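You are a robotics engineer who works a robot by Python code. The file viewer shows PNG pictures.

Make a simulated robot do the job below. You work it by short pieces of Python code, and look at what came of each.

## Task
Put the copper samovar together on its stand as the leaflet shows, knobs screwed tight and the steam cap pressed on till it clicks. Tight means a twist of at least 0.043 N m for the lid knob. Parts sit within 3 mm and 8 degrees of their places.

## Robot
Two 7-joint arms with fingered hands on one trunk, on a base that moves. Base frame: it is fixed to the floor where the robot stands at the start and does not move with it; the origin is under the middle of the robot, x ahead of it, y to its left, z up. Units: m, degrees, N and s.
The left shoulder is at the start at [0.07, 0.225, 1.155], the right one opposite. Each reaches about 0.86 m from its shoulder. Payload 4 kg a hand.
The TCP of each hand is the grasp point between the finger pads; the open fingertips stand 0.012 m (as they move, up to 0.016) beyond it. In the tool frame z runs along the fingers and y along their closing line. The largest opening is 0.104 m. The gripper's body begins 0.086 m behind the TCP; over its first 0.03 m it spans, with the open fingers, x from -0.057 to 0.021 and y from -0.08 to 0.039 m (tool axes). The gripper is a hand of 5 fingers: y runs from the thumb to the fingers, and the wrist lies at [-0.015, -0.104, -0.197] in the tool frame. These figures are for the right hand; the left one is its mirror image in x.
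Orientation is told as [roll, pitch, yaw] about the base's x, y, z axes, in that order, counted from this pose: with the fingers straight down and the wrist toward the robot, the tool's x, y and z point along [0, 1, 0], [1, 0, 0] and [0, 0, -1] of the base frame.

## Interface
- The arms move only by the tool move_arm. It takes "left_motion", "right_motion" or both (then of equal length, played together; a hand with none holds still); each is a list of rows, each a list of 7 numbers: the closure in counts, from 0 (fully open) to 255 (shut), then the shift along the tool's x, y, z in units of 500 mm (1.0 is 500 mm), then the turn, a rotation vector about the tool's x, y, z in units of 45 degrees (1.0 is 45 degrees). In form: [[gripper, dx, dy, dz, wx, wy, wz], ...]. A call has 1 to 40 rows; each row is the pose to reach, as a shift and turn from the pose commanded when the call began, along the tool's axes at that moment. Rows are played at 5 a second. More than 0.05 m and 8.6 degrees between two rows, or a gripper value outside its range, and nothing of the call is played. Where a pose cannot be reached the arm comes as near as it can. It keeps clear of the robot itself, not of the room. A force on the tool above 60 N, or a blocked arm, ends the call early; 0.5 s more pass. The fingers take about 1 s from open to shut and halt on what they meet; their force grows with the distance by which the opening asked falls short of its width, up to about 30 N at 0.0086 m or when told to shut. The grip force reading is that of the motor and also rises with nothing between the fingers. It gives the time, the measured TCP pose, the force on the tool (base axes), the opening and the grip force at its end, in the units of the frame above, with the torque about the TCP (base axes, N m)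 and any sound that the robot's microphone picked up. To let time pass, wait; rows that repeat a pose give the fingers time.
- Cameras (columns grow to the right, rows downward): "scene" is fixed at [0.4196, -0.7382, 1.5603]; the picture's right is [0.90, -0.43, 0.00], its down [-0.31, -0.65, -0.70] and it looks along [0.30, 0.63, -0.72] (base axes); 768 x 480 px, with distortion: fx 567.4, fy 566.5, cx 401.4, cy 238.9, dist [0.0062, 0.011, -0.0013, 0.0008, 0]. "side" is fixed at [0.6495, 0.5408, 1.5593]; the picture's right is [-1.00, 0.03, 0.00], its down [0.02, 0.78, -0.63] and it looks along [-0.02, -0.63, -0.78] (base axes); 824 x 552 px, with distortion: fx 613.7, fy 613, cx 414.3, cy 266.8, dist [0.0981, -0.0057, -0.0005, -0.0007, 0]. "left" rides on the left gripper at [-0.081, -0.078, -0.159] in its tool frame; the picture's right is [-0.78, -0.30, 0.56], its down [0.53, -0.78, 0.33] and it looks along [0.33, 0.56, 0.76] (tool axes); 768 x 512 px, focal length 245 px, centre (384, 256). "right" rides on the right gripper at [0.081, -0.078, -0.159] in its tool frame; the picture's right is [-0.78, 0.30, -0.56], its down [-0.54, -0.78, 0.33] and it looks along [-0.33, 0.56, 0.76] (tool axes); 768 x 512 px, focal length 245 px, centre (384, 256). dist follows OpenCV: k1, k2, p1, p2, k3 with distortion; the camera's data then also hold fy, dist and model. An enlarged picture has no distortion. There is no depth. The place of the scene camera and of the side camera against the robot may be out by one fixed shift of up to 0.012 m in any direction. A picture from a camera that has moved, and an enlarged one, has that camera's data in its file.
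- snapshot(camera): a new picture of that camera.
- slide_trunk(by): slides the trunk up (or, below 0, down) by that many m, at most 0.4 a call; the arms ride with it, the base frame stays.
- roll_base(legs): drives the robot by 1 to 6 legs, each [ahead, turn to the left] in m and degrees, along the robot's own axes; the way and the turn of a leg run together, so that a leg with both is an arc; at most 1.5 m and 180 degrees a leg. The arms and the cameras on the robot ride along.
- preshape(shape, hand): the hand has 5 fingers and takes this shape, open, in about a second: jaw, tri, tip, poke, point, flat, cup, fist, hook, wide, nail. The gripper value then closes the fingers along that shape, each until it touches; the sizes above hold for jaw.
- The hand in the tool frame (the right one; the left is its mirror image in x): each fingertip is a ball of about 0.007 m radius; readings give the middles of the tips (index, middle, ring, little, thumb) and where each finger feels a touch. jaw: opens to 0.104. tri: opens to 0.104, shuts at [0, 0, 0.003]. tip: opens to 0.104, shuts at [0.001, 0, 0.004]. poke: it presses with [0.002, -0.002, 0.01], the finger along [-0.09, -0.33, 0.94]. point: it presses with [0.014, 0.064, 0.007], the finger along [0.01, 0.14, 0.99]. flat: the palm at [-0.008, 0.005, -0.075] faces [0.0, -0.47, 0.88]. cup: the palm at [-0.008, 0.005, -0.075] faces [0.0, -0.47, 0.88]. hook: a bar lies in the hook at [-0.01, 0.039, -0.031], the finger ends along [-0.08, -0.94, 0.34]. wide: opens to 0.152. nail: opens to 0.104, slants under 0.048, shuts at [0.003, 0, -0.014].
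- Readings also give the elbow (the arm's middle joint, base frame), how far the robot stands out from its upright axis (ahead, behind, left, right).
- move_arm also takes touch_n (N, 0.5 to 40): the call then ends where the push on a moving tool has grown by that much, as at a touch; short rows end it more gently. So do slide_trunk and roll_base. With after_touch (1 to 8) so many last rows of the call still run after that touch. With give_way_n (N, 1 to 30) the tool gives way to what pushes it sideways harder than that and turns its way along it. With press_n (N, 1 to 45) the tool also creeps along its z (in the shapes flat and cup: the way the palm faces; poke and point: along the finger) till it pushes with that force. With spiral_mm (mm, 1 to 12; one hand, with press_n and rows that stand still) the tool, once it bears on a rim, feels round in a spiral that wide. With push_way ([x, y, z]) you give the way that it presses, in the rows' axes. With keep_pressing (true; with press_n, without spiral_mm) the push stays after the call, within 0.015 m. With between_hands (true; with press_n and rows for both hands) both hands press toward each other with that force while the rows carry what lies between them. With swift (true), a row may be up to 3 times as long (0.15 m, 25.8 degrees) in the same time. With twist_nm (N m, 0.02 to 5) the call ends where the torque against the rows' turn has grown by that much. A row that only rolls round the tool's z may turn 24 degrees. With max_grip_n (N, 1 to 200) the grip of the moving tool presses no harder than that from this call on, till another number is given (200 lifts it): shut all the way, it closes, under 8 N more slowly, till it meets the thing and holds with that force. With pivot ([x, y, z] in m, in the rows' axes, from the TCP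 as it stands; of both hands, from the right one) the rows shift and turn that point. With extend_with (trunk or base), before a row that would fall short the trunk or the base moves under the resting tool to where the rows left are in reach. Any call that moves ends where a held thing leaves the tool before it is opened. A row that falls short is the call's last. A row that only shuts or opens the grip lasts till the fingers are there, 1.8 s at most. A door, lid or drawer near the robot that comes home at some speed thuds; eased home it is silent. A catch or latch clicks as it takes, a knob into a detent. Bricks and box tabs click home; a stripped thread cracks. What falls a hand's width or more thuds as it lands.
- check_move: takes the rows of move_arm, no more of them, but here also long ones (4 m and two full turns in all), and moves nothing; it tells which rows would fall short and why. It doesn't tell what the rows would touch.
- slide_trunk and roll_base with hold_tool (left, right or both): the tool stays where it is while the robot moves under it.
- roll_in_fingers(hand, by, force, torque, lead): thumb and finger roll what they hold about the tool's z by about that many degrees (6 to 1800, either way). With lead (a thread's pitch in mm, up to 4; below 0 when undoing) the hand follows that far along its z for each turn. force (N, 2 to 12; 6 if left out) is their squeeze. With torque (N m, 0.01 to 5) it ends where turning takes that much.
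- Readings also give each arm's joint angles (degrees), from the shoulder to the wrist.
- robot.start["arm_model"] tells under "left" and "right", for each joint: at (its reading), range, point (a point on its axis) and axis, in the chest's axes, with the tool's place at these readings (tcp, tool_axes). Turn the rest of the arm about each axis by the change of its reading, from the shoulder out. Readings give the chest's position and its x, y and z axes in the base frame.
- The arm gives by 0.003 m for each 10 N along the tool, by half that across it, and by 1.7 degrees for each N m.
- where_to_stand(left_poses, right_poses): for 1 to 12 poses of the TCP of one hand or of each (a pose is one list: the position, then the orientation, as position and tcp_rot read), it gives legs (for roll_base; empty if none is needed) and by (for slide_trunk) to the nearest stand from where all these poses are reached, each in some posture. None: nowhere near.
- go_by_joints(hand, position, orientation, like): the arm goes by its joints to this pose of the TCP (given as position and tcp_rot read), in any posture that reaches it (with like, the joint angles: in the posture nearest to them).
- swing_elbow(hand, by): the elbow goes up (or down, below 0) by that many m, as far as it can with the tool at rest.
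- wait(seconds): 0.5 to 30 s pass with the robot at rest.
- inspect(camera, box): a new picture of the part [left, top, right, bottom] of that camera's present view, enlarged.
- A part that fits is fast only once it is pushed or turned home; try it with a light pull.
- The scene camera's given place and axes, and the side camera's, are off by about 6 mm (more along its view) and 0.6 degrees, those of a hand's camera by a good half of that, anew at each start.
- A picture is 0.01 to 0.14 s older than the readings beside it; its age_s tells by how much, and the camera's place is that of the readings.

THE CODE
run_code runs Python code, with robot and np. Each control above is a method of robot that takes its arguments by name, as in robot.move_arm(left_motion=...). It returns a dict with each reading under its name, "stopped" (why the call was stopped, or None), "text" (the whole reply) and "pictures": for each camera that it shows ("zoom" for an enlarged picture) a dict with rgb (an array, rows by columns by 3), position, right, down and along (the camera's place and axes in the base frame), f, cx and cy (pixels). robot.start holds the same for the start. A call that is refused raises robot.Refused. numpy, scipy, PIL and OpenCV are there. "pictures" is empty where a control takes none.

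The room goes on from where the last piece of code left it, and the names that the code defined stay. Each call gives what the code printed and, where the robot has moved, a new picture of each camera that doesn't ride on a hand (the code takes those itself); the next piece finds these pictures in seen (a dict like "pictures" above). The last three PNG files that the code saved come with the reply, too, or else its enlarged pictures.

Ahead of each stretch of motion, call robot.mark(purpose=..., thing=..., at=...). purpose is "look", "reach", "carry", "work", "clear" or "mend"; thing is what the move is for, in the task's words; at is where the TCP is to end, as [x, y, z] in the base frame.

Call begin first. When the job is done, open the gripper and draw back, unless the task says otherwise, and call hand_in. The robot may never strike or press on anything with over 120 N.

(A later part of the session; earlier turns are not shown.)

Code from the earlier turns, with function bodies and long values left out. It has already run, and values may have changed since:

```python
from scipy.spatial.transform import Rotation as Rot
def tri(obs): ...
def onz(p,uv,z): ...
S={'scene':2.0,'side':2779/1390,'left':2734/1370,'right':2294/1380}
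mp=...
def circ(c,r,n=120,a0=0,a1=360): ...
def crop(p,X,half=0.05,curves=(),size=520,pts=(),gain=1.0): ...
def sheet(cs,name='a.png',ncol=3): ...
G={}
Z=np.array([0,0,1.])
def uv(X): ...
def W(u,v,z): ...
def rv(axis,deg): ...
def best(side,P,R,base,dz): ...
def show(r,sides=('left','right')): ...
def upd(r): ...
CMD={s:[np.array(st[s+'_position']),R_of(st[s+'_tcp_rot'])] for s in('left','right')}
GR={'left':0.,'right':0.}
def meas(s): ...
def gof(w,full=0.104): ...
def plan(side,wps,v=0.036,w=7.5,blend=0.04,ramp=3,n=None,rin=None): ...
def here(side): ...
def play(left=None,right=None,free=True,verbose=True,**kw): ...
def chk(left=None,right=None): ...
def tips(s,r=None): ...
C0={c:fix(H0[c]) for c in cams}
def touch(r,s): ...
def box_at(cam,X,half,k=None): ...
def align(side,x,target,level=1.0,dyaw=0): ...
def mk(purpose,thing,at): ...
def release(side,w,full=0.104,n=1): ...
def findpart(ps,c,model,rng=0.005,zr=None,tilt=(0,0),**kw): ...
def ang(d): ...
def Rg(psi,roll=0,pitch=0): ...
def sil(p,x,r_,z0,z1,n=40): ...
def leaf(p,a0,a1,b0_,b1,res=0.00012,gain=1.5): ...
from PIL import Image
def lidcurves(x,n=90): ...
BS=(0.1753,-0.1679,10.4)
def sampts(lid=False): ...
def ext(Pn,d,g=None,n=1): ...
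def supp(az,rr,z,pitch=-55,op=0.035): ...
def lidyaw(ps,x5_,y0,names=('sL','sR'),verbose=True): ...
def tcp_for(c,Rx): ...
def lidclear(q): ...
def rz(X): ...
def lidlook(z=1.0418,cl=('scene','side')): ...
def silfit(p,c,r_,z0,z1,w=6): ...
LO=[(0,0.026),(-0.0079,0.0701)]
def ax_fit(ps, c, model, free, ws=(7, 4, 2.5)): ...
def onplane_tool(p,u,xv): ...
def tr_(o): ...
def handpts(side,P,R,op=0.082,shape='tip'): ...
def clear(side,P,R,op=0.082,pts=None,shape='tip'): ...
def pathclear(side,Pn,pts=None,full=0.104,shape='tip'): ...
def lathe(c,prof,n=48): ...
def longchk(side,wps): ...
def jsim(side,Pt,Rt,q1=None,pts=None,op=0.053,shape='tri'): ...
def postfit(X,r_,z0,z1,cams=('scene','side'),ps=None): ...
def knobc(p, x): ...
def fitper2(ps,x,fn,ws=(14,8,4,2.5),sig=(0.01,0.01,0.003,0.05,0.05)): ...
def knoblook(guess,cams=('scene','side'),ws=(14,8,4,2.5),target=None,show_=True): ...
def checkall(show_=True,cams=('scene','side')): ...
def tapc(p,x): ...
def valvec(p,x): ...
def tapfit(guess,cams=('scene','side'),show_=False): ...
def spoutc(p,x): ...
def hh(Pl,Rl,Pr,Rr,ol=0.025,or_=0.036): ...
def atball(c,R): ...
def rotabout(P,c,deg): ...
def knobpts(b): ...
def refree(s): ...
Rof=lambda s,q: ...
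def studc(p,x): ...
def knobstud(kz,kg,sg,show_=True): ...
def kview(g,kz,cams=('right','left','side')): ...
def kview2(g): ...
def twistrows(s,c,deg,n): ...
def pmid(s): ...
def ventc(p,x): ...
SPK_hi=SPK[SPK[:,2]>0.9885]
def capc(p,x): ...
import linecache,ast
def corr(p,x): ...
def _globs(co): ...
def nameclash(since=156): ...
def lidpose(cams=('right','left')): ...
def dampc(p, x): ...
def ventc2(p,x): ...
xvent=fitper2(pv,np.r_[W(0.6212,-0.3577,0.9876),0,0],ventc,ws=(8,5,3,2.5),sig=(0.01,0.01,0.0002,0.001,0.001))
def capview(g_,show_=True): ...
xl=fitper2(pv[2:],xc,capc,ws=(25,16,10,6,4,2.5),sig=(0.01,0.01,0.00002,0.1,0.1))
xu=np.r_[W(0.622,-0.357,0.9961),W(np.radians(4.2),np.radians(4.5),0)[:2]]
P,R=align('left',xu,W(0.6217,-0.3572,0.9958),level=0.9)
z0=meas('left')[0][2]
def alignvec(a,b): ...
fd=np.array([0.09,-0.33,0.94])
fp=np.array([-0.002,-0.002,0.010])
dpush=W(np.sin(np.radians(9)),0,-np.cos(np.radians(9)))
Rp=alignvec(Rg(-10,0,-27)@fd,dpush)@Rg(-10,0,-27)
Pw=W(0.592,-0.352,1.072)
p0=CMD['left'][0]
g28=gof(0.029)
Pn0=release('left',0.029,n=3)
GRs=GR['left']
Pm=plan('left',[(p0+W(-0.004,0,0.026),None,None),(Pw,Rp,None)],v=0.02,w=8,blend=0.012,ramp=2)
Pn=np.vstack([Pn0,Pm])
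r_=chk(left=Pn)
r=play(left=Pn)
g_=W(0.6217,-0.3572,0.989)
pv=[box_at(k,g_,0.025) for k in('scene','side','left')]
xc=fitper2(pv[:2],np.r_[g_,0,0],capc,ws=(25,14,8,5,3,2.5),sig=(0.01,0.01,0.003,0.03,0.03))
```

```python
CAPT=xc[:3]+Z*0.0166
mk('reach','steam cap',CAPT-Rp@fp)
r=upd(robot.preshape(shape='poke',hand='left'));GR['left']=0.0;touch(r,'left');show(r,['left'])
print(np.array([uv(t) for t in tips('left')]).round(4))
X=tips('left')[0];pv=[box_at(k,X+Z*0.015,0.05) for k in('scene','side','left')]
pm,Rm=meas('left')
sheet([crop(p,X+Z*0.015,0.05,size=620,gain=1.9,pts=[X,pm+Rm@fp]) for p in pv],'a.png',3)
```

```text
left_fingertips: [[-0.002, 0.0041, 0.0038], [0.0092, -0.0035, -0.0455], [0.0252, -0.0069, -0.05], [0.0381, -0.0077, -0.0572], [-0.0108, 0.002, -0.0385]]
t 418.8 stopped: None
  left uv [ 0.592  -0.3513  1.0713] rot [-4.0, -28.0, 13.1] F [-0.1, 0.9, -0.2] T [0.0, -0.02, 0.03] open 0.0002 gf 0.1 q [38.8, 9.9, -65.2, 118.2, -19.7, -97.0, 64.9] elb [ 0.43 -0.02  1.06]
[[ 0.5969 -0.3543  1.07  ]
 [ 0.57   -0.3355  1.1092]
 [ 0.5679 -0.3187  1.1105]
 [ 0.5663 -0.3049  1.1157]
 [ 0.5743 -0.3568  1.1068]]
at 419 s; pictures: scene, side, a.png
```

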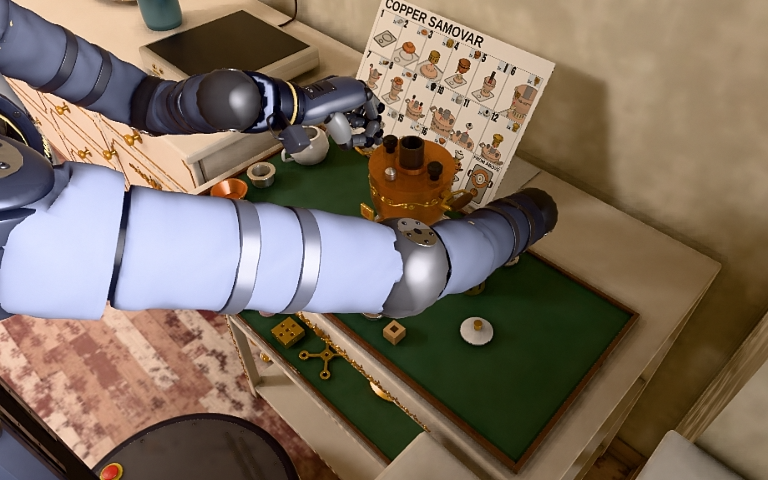

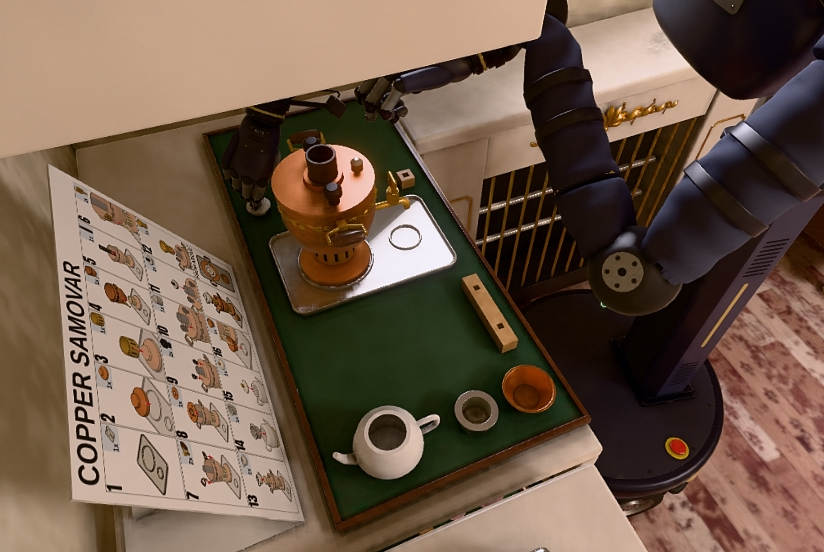

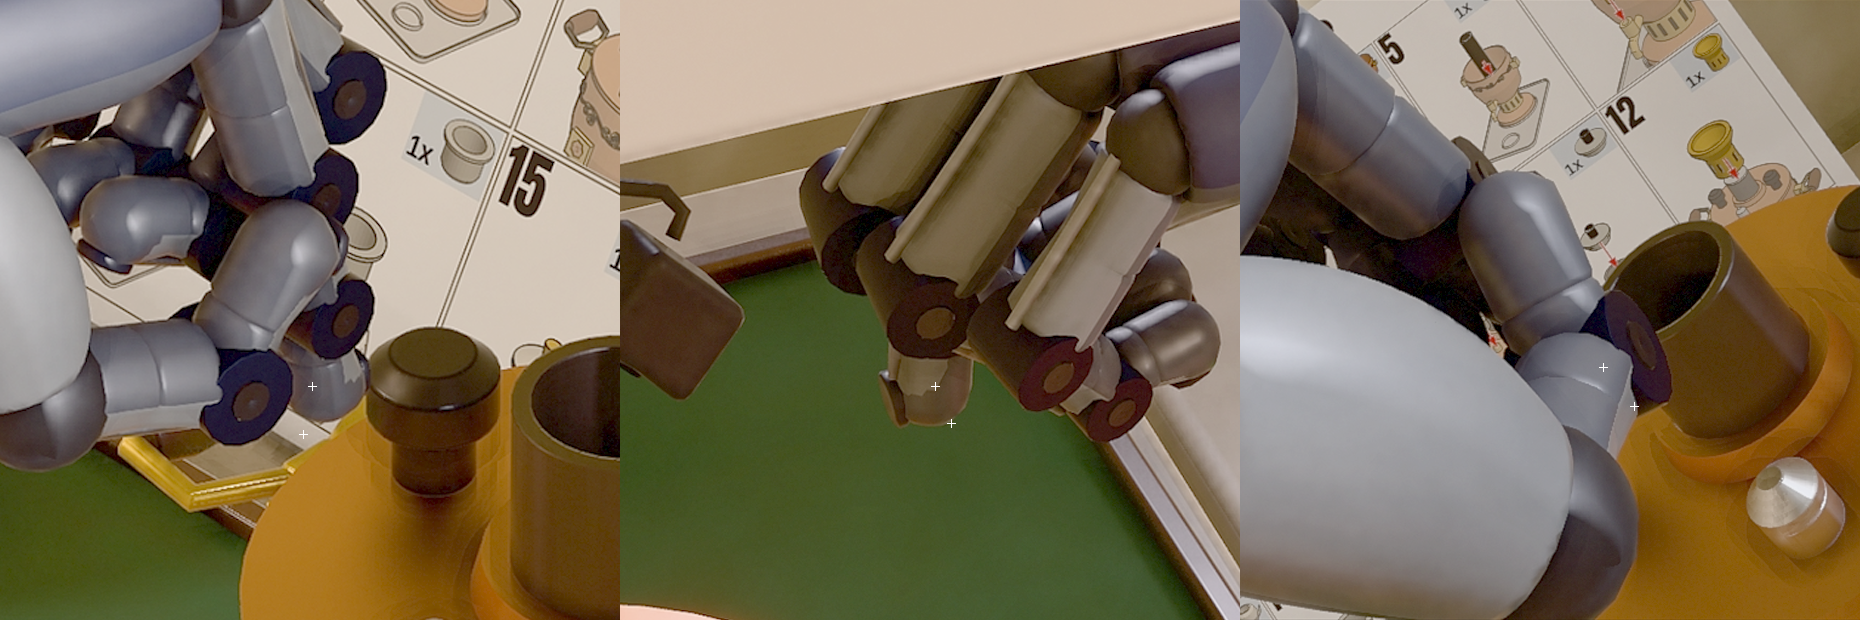

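```python
fb=np.array([-0.002,0.0041,0.0038]);bias=W(0.0007,-0.001,0)
P1=CAPT+Z*0.0125-Rp@fb-bias;p0=CMD['left'][0]
Pn=plan('left',[(P1+W(-0.003,0,0.02),Rp,None),(P1,Rp,None)],v=0.014,blend=0.015,ramp=2);r_=chk(left=Pn);assert 'every row' in r_['text']
r=play(left=Pn);touch(r,'left')
X=tips('left')[0];print(uv(X-CAPT).round(4))
pv=[box_at(k,CAPT+Z*0.005,0.03) for k in('scene','side','left')]
def ballc(p,c,r_=0.0075):
    d=c-p['position'];d/=np.linalg.norm(d);e1=np.cross(d,Z);e1/=np.linalg.norm(e1);e2=np.cross(d,e1);t=np.linspace(0,2*np.pi,48)
    return c+r_*(np.cos(t)[:,None]*e1+np.sin(t)[:,None]*e2)
sheet([crop(p,CAPT+Z*0.004,0.025,[ballc(p,X),ballc(p,CAPT+Z*0.0125)],size=620,gain=1.9) for p in pv],'a.png',3)
```

```text
check 7 rows: every row is in reach
left fingertips at the last pose, as now bent (base frame): [[0.708, -0.101, 1.019], [0.677, -0.093, 1.058], [0.668, -0.079, 1.06], [0.661, -0.067, 1.064], [0.687, -0.112, 1.056]]
left meas-target mm(uvz) [1.  0.9 1. ] deg [0.15 0.25 0.08]
t 420.7 stopped: None
  left uv [ 0.6173 -0.3521  1.0207] rot [-3.9, -27.9, 13.0] F [0.2, -0.6, -0.3] T [-0.04, -0.01, -0.01] open 0.0002 gf 0.0 q [36.2, 12.4, -66.5, 110.7, -21.4, -87.3, 69.7] elb [ 0.42 -0.    1.05]
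  >> ["left joints allow a turn about the tool's z of: [280.0, -50.0]"]
   left_fingertips: [[-0.0018, 0.0009, 0.0027], [0.0089, -0.0032, -0.0471], [0.0252, -0.0076, -0.0551], [0.0369, -0.0087, -0.0617], [-0.0062, -0.0033, -0.0402]]
[-0.003   0.0027  0.013 ]
at 421 s; pictures: scene, side, a.png
```

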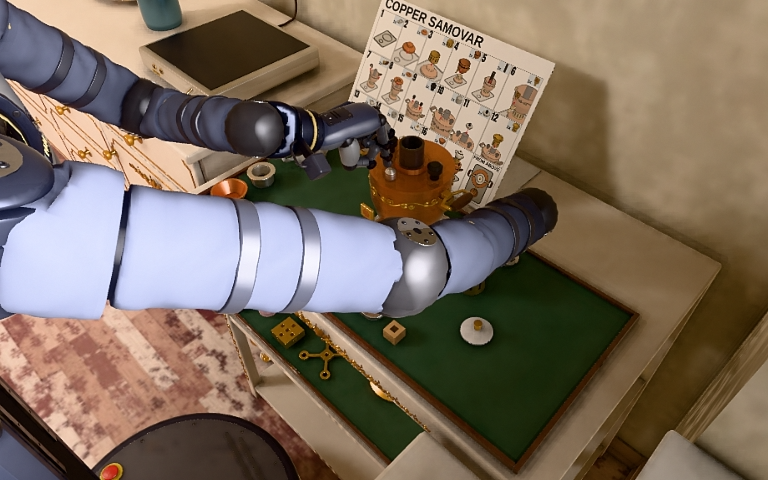

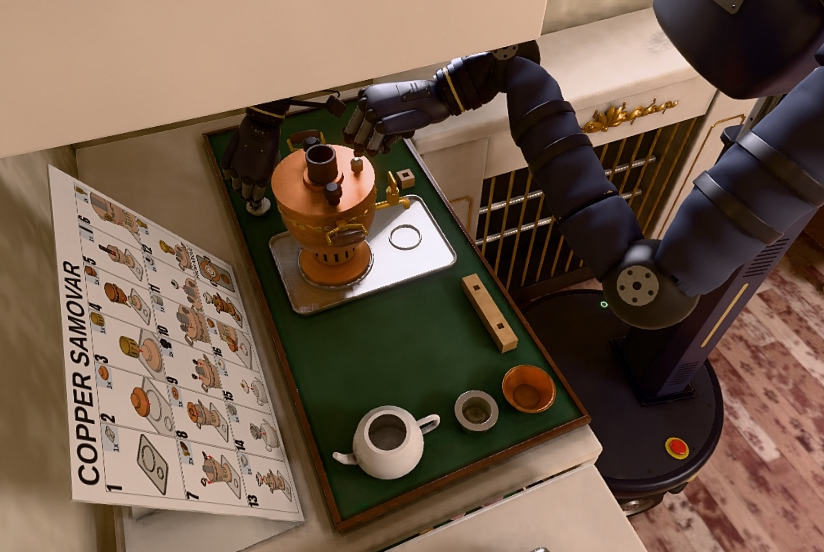

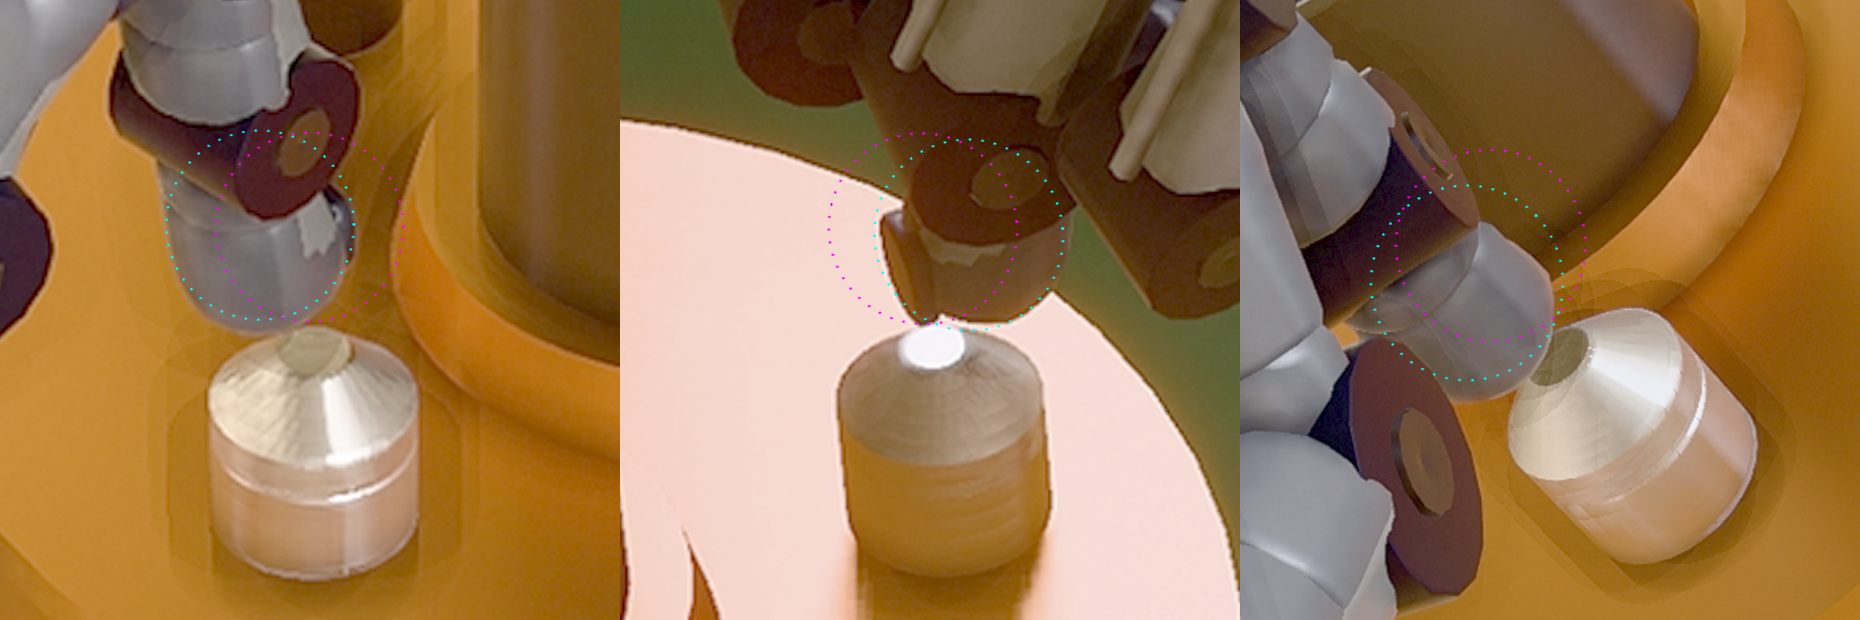

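```python
Pn=ext(here('left'),W(0.0040,-0.0026,-0.0012),n=2);Pn=ext(Pn,W(0.0002,0,-0.007),n=5)[1:]
mk('reach','steam cap',Pn[-1][:3])
r=play(left=Pn,touch_n=1.5);touch(r,'left')
X=tips('left')[0];print(uv(X-CAPT).round(4))
pv=[box_at(k,CAPT+Z*0.005,0.03) for k in('scene','side','left')]
sheet([crop(p,CAPT,0.025,[ballc(p,X)],size=620,gain=1.9) for p in pv],'a.png',3)
```

```text
left meas-target mm(uvz) [-0.3 -0.7  2.5] deg [-0.    0.07  0.11]
t 422.9 stopped: stopped in row 7 (left hand): the force on the tool changed by as much as was asked; the commanded pose now lies on the row's line, as far along as the tool got
  left uv [ 0.6205 -0.3559  1.0143] rot [-4.0, -28.0, 13.1] F [0.8, 0.6, 1.2] T [0.03, 0.01, 0.01] open 0.0002 gf 0.0 q [35.9, 12.1, -66.5, 109.2, -21.8, -86.0, 70.1] elb [ 0.42 -0.01  1.05]
  >> ["left joints allow a turn about the tool's z of: [280.0, -50.0]", "stopped in row 7 (left hand): the force on the tool changed by as much as was asked; the commanded pose now lies on the row's line, as far along as the tool got"]
   left_fingertips: [[-0.0009, 0.0013, 0.0034], [0.0089, -0.0032, -0.0471], [0.0252, -0.0076, -0.0551], [0.0369, -0.0087, -0.0617], [-0.0062, -0.0033, -0.0402]]
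   left_touch: [[-0.0017, -0.0019, 0.0078], -, -, -, -]
[ 0.0011 -0.0005  0.0061]
at 423 s; pictures: scene, side, a.png
```

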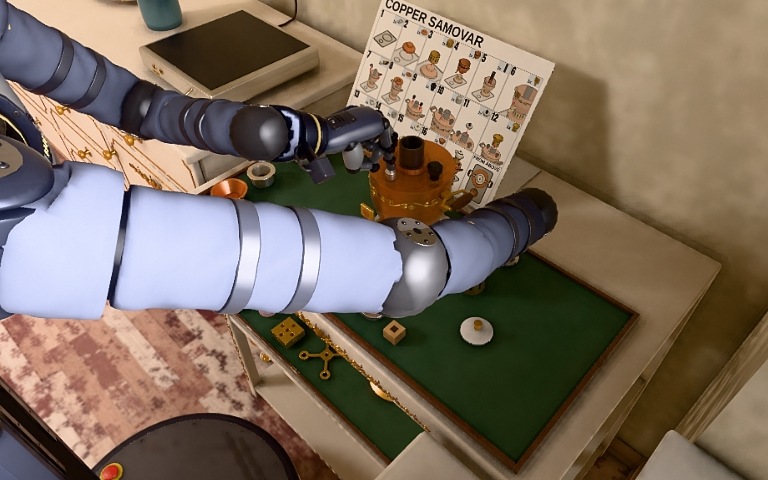

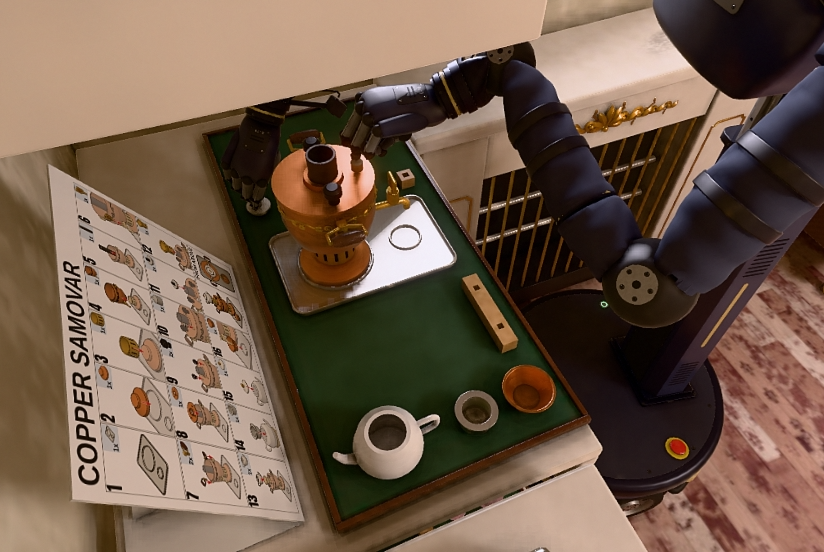

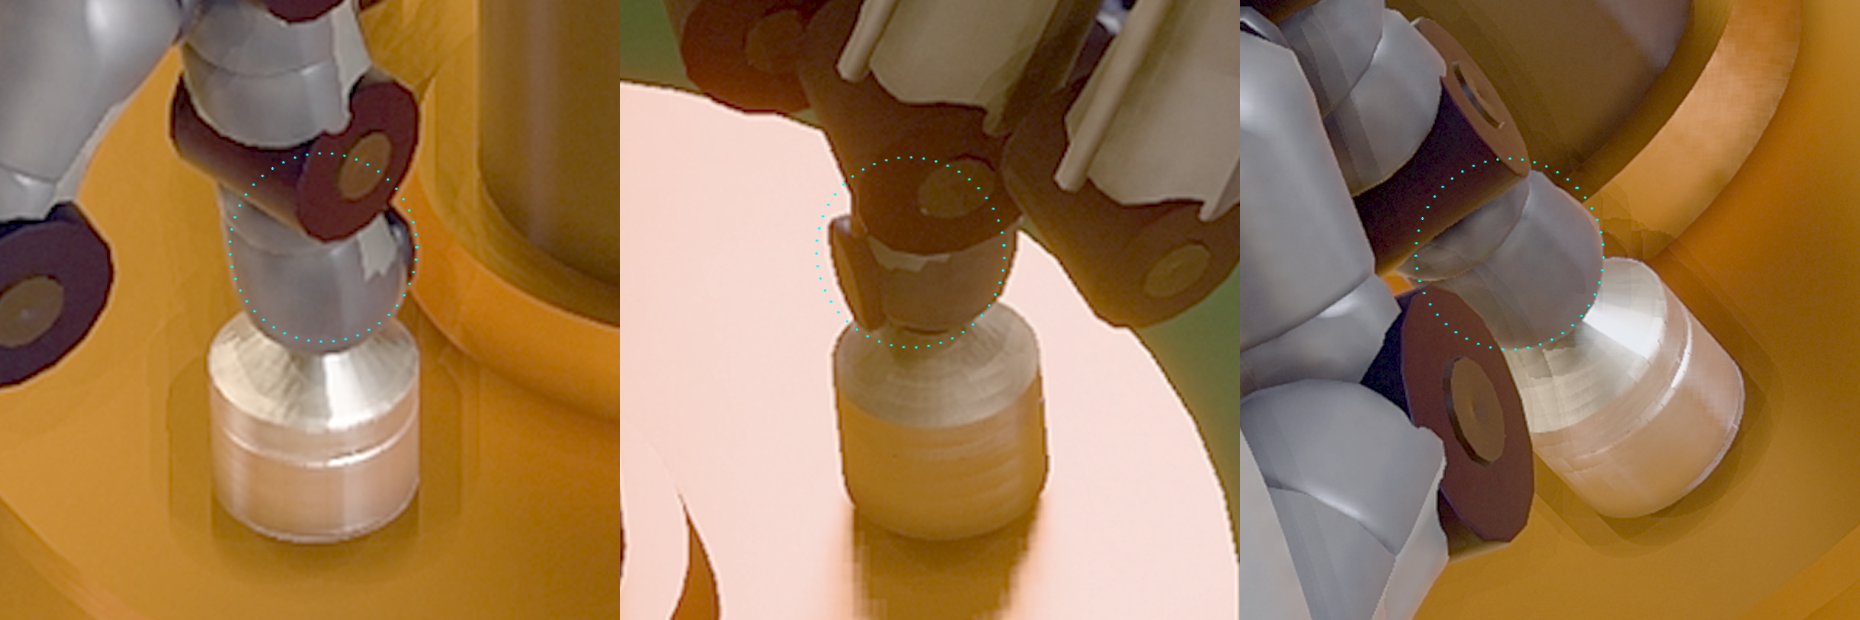

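```python
d6=W(np.sin(np.radians(6)),0,-np.cos(np.radians(6)))
Pn=ext(here('left'),d6*0.009,n=9)[1:]
mk('work','steam cap',CMD['left'][0]+d6*0.004)
r=play(left=Pn,touch_n=9);touch(r,'left');print('F uv',uv(r['left_force']).round(1))
def capstate():
    g_=W(0.6219,-0.357,0.9885)
    pv=[box_at(k,g_,0.025) for k in('scene','side','left')]
    xc=fitper2(pv[:2],np.r_[g_,0,0],capc,ws=(16,10,5,3,2.5),sig=(0.01,0.01,0.003,0.02,0.02))
    sheet([crop(p,g_+Z*0.012,0.025,capc(p,xc),size=620,gain=1.7) for p in pv],'a.png',3)
    c=W(0.6704,-0.3583,0.9955);print('lid',end=' ');findpart([box_at(k,c,0.08) for k in('scene','side')],c,LO,rng=0.003,zr=0.001,tsig=10)
    return xc
xc=capstate()
```

```text
left meas-target mm(uvz) [-0.3  0.3  8. ] deg [-0.49 -0.33 -0.04]
t 425.5 stopped: stopped in row 9 (left hand): the force on the tool changed by as much as was asked; the commanded pose now lies on the row's line, as far along as the tool got
  left uv [ 0.6211 -0.3557  1.0133] rot [-4.5, -28.4, 13.3] F [-0.6, 0.3, 3.1] T [0.0, -0.03, 0.01] open 0.0002 gf 0.0 q [35.5, 12.3, -66.5, 109.1, -22.4, -85.2, 70.6] elb [ 0.42 -0.01  1.05]
  >> ["left joints allow a turn about the tool's z of: [280.0, -50.0]", 'heard: snap', "stopped in row 9 (left hand): the force on the tool changed by as much as was asked; the commanded pose now lies on the row's line, as far along as the tool got"]
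   left_fingertips: [[-0.0014, -0.0001, 0.0028], [0.0089, -0.0032, -0.0471], [0.0252, -0.0076, -0.0551], [0.0369, -0.0087, -0.0617], [-0.0062, -0.0033, -0.0402]]
   left_touch: [[-0.0023, -0.0017, 0.0082], -, -, -, -]
F uv [-0.4  0.5  3.1]
fit [ 0.6218 -0.357   0.9881] tilt [0.1 0.6] inl 0.84
lid fit uvz [ 0.6709 -0.3581  0.9955] tilt about u,v deg [0.1  0.14] inl 0.83 319
at 426 s; pictures: scene, side, a.png
```

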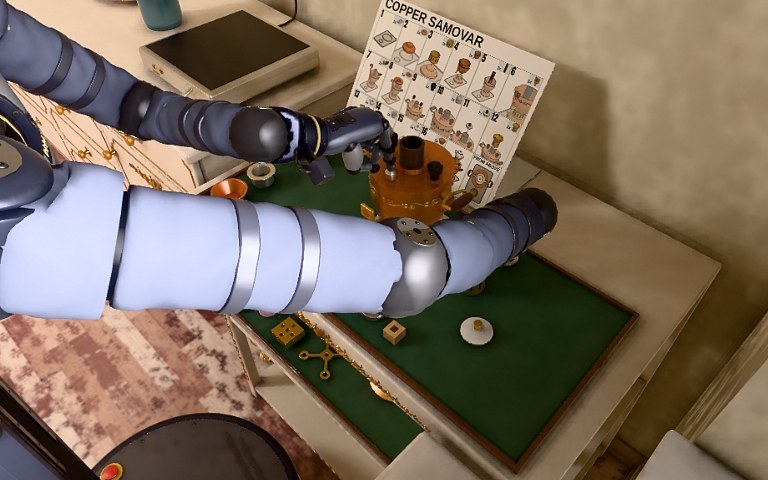

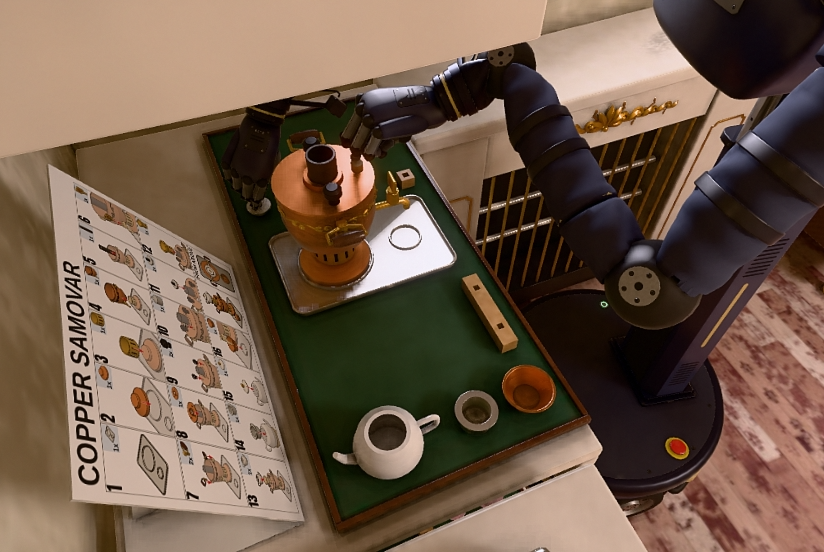

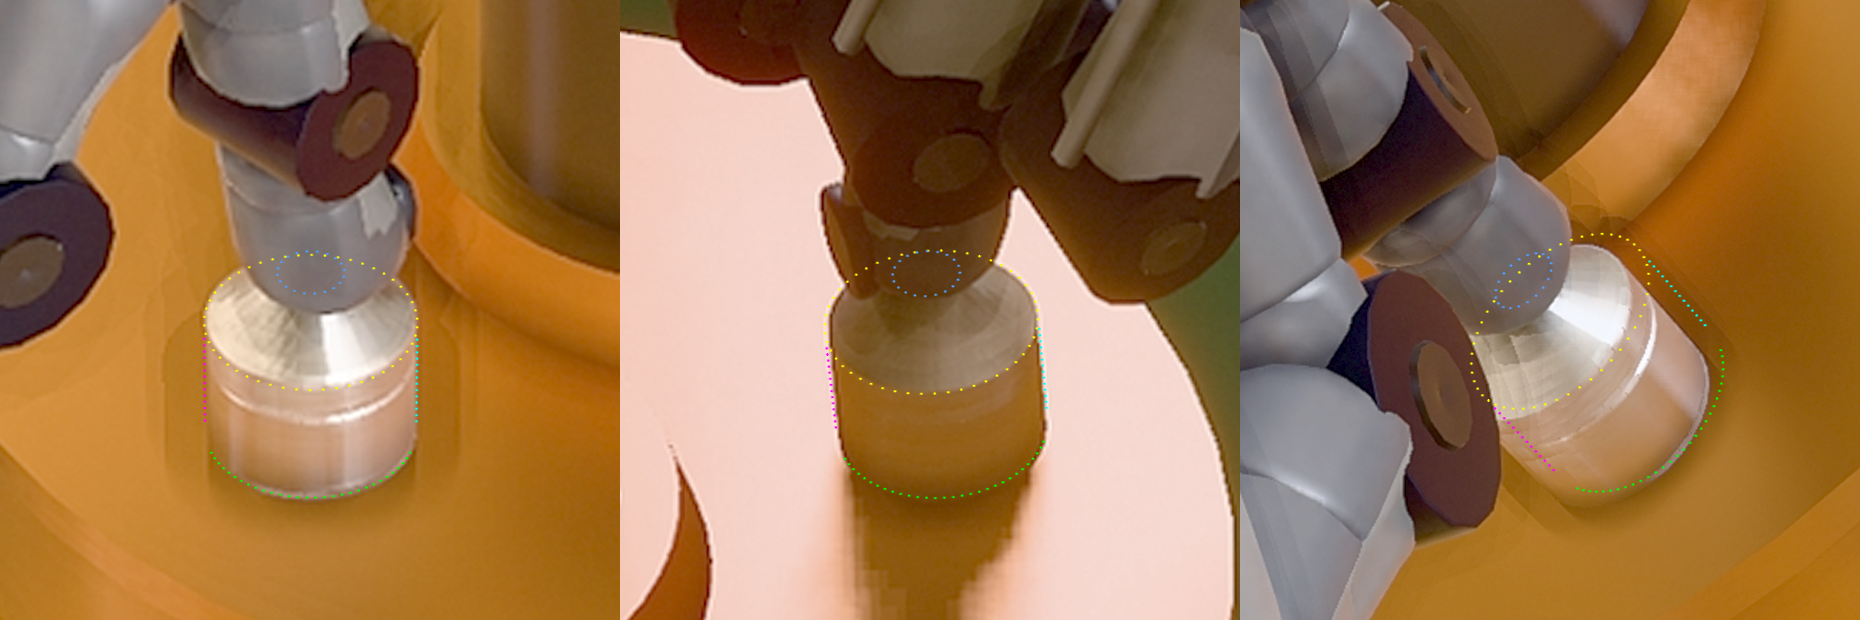

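```python
TP=W(0.710,-0.032,0.84)
ps_t=[box_at(k,TP,0.085) for k in('side','scene')]
sheet([crop(p,TP,0.09,size=850,gain=1.5) for p in ps_t],'a.png',2)
CR=W(0.666,-0.5035,0.84)
cs=[crop(C0[k],CR,0.055,size=560,gain=1.7) for k in('scene','side')]+[crop(box_at('right',CR,0.06),CR,0.06,size=560,gain=1.7)]
sheet(cs,'b.png',3)
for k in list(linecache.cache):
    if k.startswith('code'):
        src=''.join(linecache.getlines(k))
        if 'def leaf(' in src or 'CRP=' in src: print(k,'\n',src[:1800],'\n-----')
```

```text
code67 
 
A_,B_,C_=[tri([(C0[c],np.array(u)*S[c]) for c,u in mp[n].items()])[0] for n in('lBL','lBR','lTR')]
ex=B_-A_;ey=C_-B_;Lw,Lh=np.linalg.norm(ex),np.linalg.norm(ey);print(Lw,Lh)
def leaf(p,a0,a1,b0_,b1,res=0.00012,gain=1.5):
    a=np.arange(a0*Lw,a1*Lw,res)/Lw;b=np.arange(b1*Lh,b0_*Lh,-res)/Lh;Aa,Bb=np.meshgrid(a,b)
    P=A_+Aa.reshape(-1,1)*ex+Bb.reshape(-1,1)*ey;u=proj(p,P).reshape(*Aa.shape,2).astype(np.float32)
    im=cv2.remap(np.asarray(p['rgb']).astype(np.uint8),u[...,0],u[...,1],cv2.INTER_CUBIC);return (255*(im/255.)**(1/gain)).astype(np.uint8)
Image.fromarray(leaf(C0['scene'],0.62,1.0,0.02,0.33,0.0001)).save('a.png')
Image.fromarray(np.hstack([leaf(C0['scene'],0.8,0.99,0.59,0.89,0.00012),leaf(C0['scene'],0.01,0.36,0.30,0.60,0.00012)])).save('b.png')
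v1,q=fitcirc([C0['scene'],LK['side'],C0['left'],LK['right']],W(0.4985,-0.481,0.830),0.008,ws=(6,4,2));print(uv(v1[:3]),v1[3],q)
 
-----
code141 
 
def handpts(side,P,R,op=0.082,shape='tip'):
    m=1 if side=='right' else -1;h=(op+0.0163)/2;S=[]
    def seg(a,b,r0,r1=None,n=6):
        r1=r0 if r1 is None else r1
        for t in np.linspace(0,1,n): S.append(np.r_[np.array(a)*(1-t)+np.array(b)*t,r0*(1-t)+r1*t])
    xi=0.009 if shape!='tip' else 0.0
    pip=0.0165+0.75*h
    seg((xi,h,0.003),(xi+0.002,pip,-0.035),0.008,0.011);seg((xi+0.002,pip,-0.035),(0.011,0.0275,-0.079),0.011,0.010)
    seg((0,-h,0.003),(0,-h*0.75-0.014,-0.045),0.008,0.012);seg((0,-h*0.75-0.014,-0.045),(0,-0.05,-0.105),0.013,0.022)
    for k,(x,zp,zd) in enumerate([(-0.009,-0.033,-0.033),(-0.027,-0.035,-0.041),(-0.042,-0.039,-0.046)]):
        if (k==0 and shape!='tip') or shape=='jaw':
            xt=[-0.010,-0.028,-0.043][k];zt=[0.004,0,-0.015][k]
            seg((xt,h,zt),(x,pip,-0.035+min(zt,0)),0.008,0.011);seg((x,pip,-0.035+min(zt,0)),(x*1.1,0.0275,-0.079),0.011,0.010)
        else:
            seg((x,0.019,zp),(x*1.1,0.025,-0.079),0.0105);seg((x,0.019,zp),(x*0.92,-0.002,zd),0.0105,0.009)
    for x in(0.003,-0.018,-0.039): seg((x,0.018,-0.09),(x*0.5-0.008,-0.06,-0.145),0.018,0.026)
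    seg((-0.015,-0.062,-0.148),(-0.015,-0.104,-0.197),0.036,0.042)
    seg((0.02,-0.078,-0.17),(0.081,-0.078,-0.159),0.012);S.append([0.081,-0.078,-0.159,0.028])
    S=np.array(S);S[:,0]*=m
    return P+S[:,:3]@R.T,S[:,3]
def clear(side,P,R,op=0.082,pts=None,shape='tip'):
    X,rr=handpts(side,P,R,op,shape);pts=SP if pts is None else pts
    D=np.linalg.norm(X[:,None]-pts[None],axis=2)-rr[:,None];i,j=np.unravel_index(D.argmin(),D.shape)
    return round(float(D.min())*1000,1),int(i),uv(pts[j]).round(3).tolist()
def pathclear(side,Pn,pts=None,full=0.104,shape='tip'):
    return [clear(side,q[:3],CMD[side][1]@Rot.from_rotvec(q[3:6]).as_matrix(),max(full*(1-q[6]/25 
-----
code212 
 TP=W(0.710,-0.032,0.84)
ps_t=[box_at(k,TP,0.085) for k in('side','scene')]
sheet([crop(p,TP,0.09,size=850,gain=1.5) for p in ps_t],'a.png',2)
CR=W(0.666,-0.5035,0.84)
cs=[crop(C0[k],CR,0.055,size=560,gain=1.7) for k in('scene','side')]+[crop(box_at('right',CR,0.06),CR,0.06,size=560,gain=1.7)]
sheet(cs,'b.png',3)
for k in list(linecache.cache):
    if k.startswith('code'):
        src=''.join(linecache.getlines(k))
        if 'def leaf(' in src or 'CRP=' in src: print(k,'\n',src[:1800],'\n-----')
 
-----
at 426 s; pictures: a.png, b.png
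```

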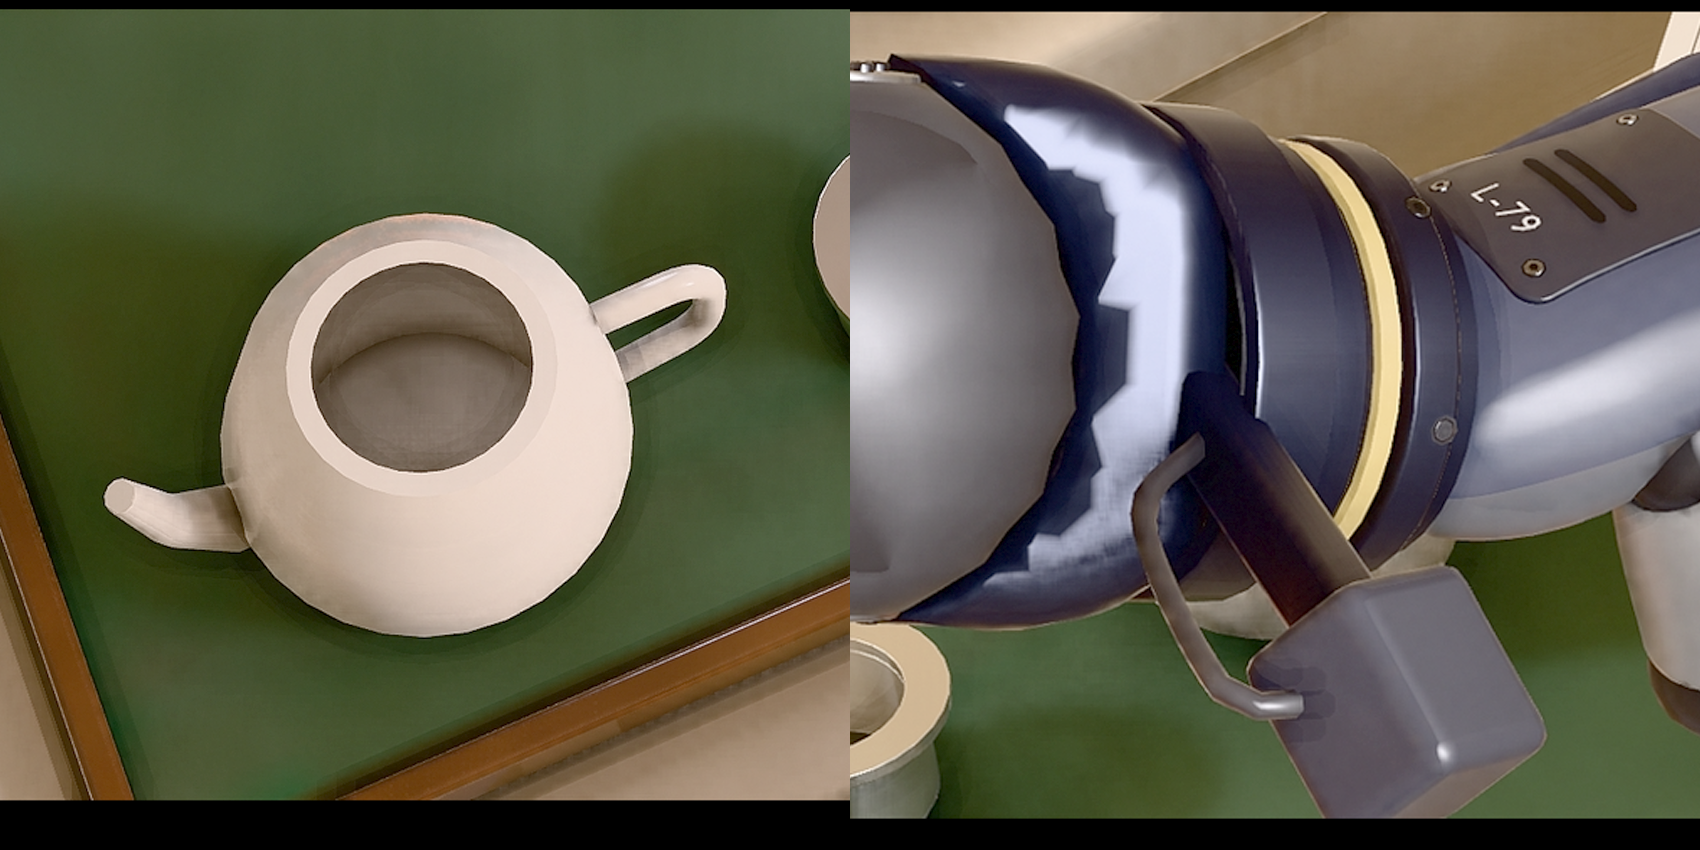

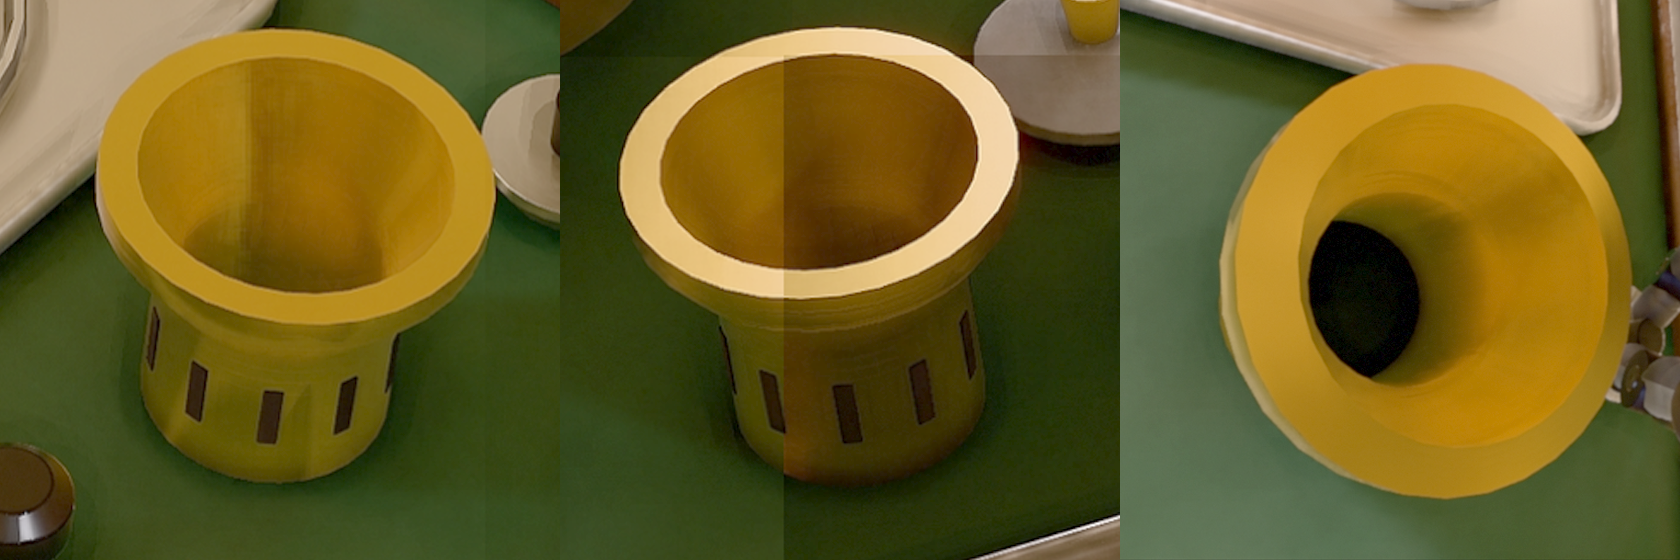

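```python
try:
    A_=tri([(C0[c],np.array(u)*S[c]) for c,u in mp['lBL'].items()])[0]
    im1=leaf(C0['scene'],0.62,1.0,0.02,0.60,0.00013);im2=leaf(C0['scene'],0.0,0.66,0.02,0.31,0.00013)
    Image.fromarray(im1).save('a.png');Image.fromarray(im2).save('b.png')
except Exception as e: print('leaf',e)
CRX=np.array(G['crown_o'][:3])
def crownc(p,x,rb=0.0253,hb=0.0634):
    a=np.degrees(np.arctan2(p['position'][1]-x[1],p['position'][0]-x[0]));R=Rot.from_rotvec([x[3],x[4],0]).as_matrix()
    return [circ([0,0,0],0.038,90)@R.T+x[:3],circ([0,0,0],0.0303,80)@R.T+x[:3],circ([0,0,-hb],rb,40,a-70,a+70)@R.T+x[:3]]+sil(p,x,rb,-hb+0.002,-hb+0.02,14)
x_=np.r_[CRX,0,0]
cs=[crop(C0[k],CR,0.055,crownc(C0[k],x_)+[circ(CRX-Z*0.007,0.038,90)],size=620,gain=1.9) for k in('scene','side')]+[crop(C0['scene'],TP,0.09,size=620,gain=1.5)]
sheet(cs,'c.png',3)
```

```text
at 426 s; pictures: a.png, c.png
```

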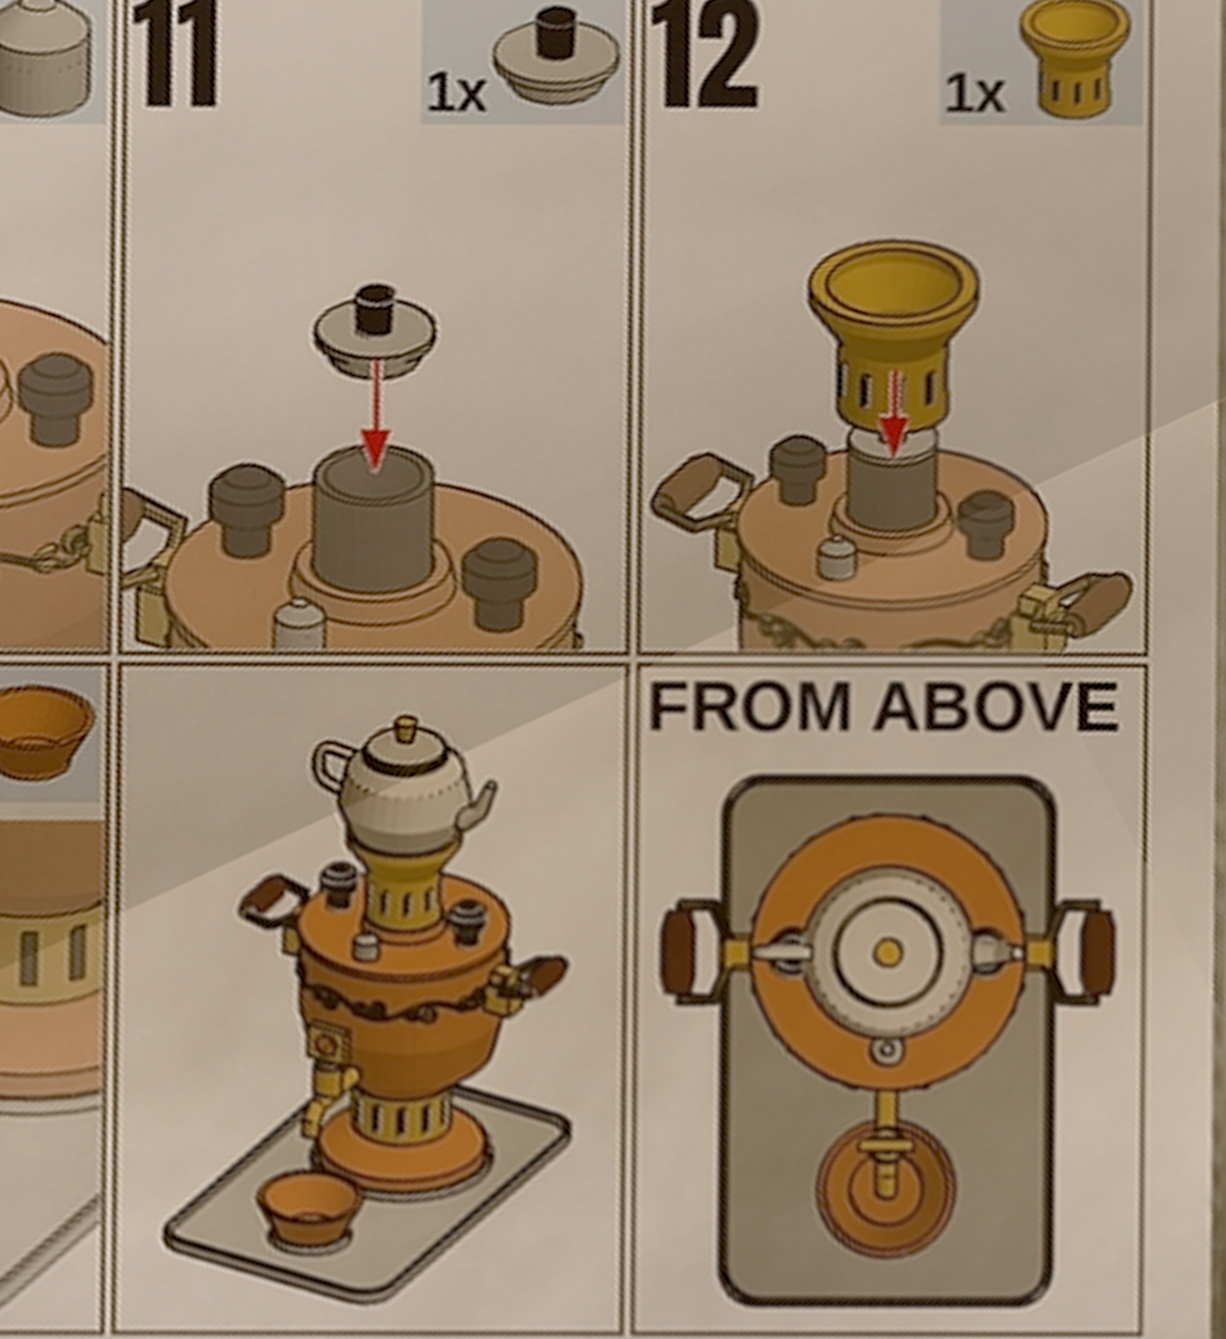

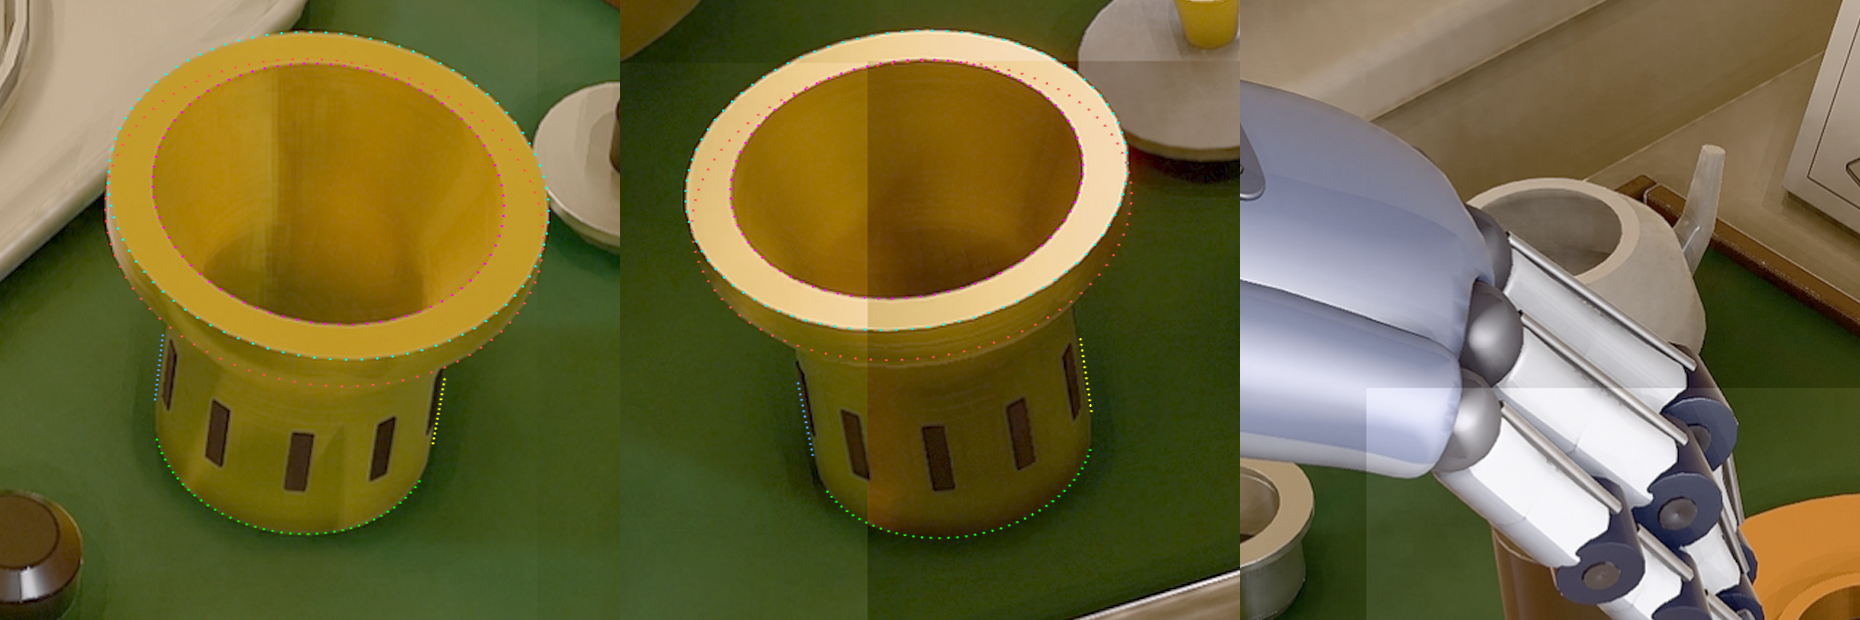

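```python
pS=ps_t[0];cS=crop(pS,TP,0.09,size=850);cC=crop(C0['scene'],TP,0.09,size=620)
tip_,e_=tri([(cS,np.array([121.,496])),(cC,np.array([1712.-1240,149]))]);print('spout tip',uv(tip_).round(4),e_)
POT=[(0,0.0229),(0,0.0281)]
xp=findpart([pS,C0['scene']],W(0.7098,-0.032,0.871),POT,rng=0.002,zr=0.002,tsig=0.3,ws=(6,4,2.5))
print('spout az',ang(tip_-xp[:3]),np.linalg.norm((tip_-xp[:3])[:2]))
for z_ in(0.845,0.855): print('handle az',z_,ang(onz(cS,np.array([712.,282]),z_)-xp[:3]),np.linalg.norm((onz(cS,np.array([712.,282]),z_)-xp[:3])[:2]))
sc=crop(C0['side'],TP,0.09,size=850)
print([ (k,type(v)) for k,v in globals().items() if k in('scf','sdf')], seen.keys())
Rt=Rg(48)
for ps in(40,50,60,-90):
    m,q,e=best('left',W(0.710,-0.032,0.834),Rg(ps),BS,0.147);print('pick',ps,round(m),None if q is None else q.round(0),None if q is None else uv(e).round(2))
for ps in(-52,-42,-32):
    m,q,e=best('left',W(0.6704,-0.358,1.08),Rg(ps),BS,0.147);print('place',ps,round(m),q.round(0),uv(e).round(2))
```

```text
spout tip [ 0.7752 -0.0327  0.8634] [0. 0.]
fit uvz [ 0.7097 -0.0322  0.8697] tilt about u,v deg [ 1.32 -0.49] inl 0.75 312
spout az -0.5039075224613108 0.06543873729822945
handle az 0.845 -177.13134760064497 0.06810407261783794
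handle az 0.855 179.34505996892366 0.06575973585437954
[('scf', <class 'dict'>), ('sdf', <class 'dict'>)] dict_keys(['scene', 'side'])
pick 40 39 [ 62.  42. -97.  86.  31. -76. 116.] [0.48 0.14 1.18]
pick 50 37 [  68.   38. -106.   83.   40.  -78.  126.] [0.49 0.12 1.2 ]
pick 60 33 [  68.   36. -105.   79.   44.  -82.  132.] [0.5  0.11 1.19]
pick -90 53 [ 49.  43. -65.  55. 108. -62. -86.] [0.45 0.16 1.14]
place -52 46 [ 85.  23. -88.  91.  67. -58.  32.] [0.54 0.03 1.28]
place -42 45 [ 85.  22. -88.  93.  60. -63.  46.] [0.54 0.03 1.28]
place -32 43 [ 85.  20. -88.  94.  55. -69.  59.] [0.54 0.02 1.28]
at 426 s; pictures: none, as the robot has not moved
```

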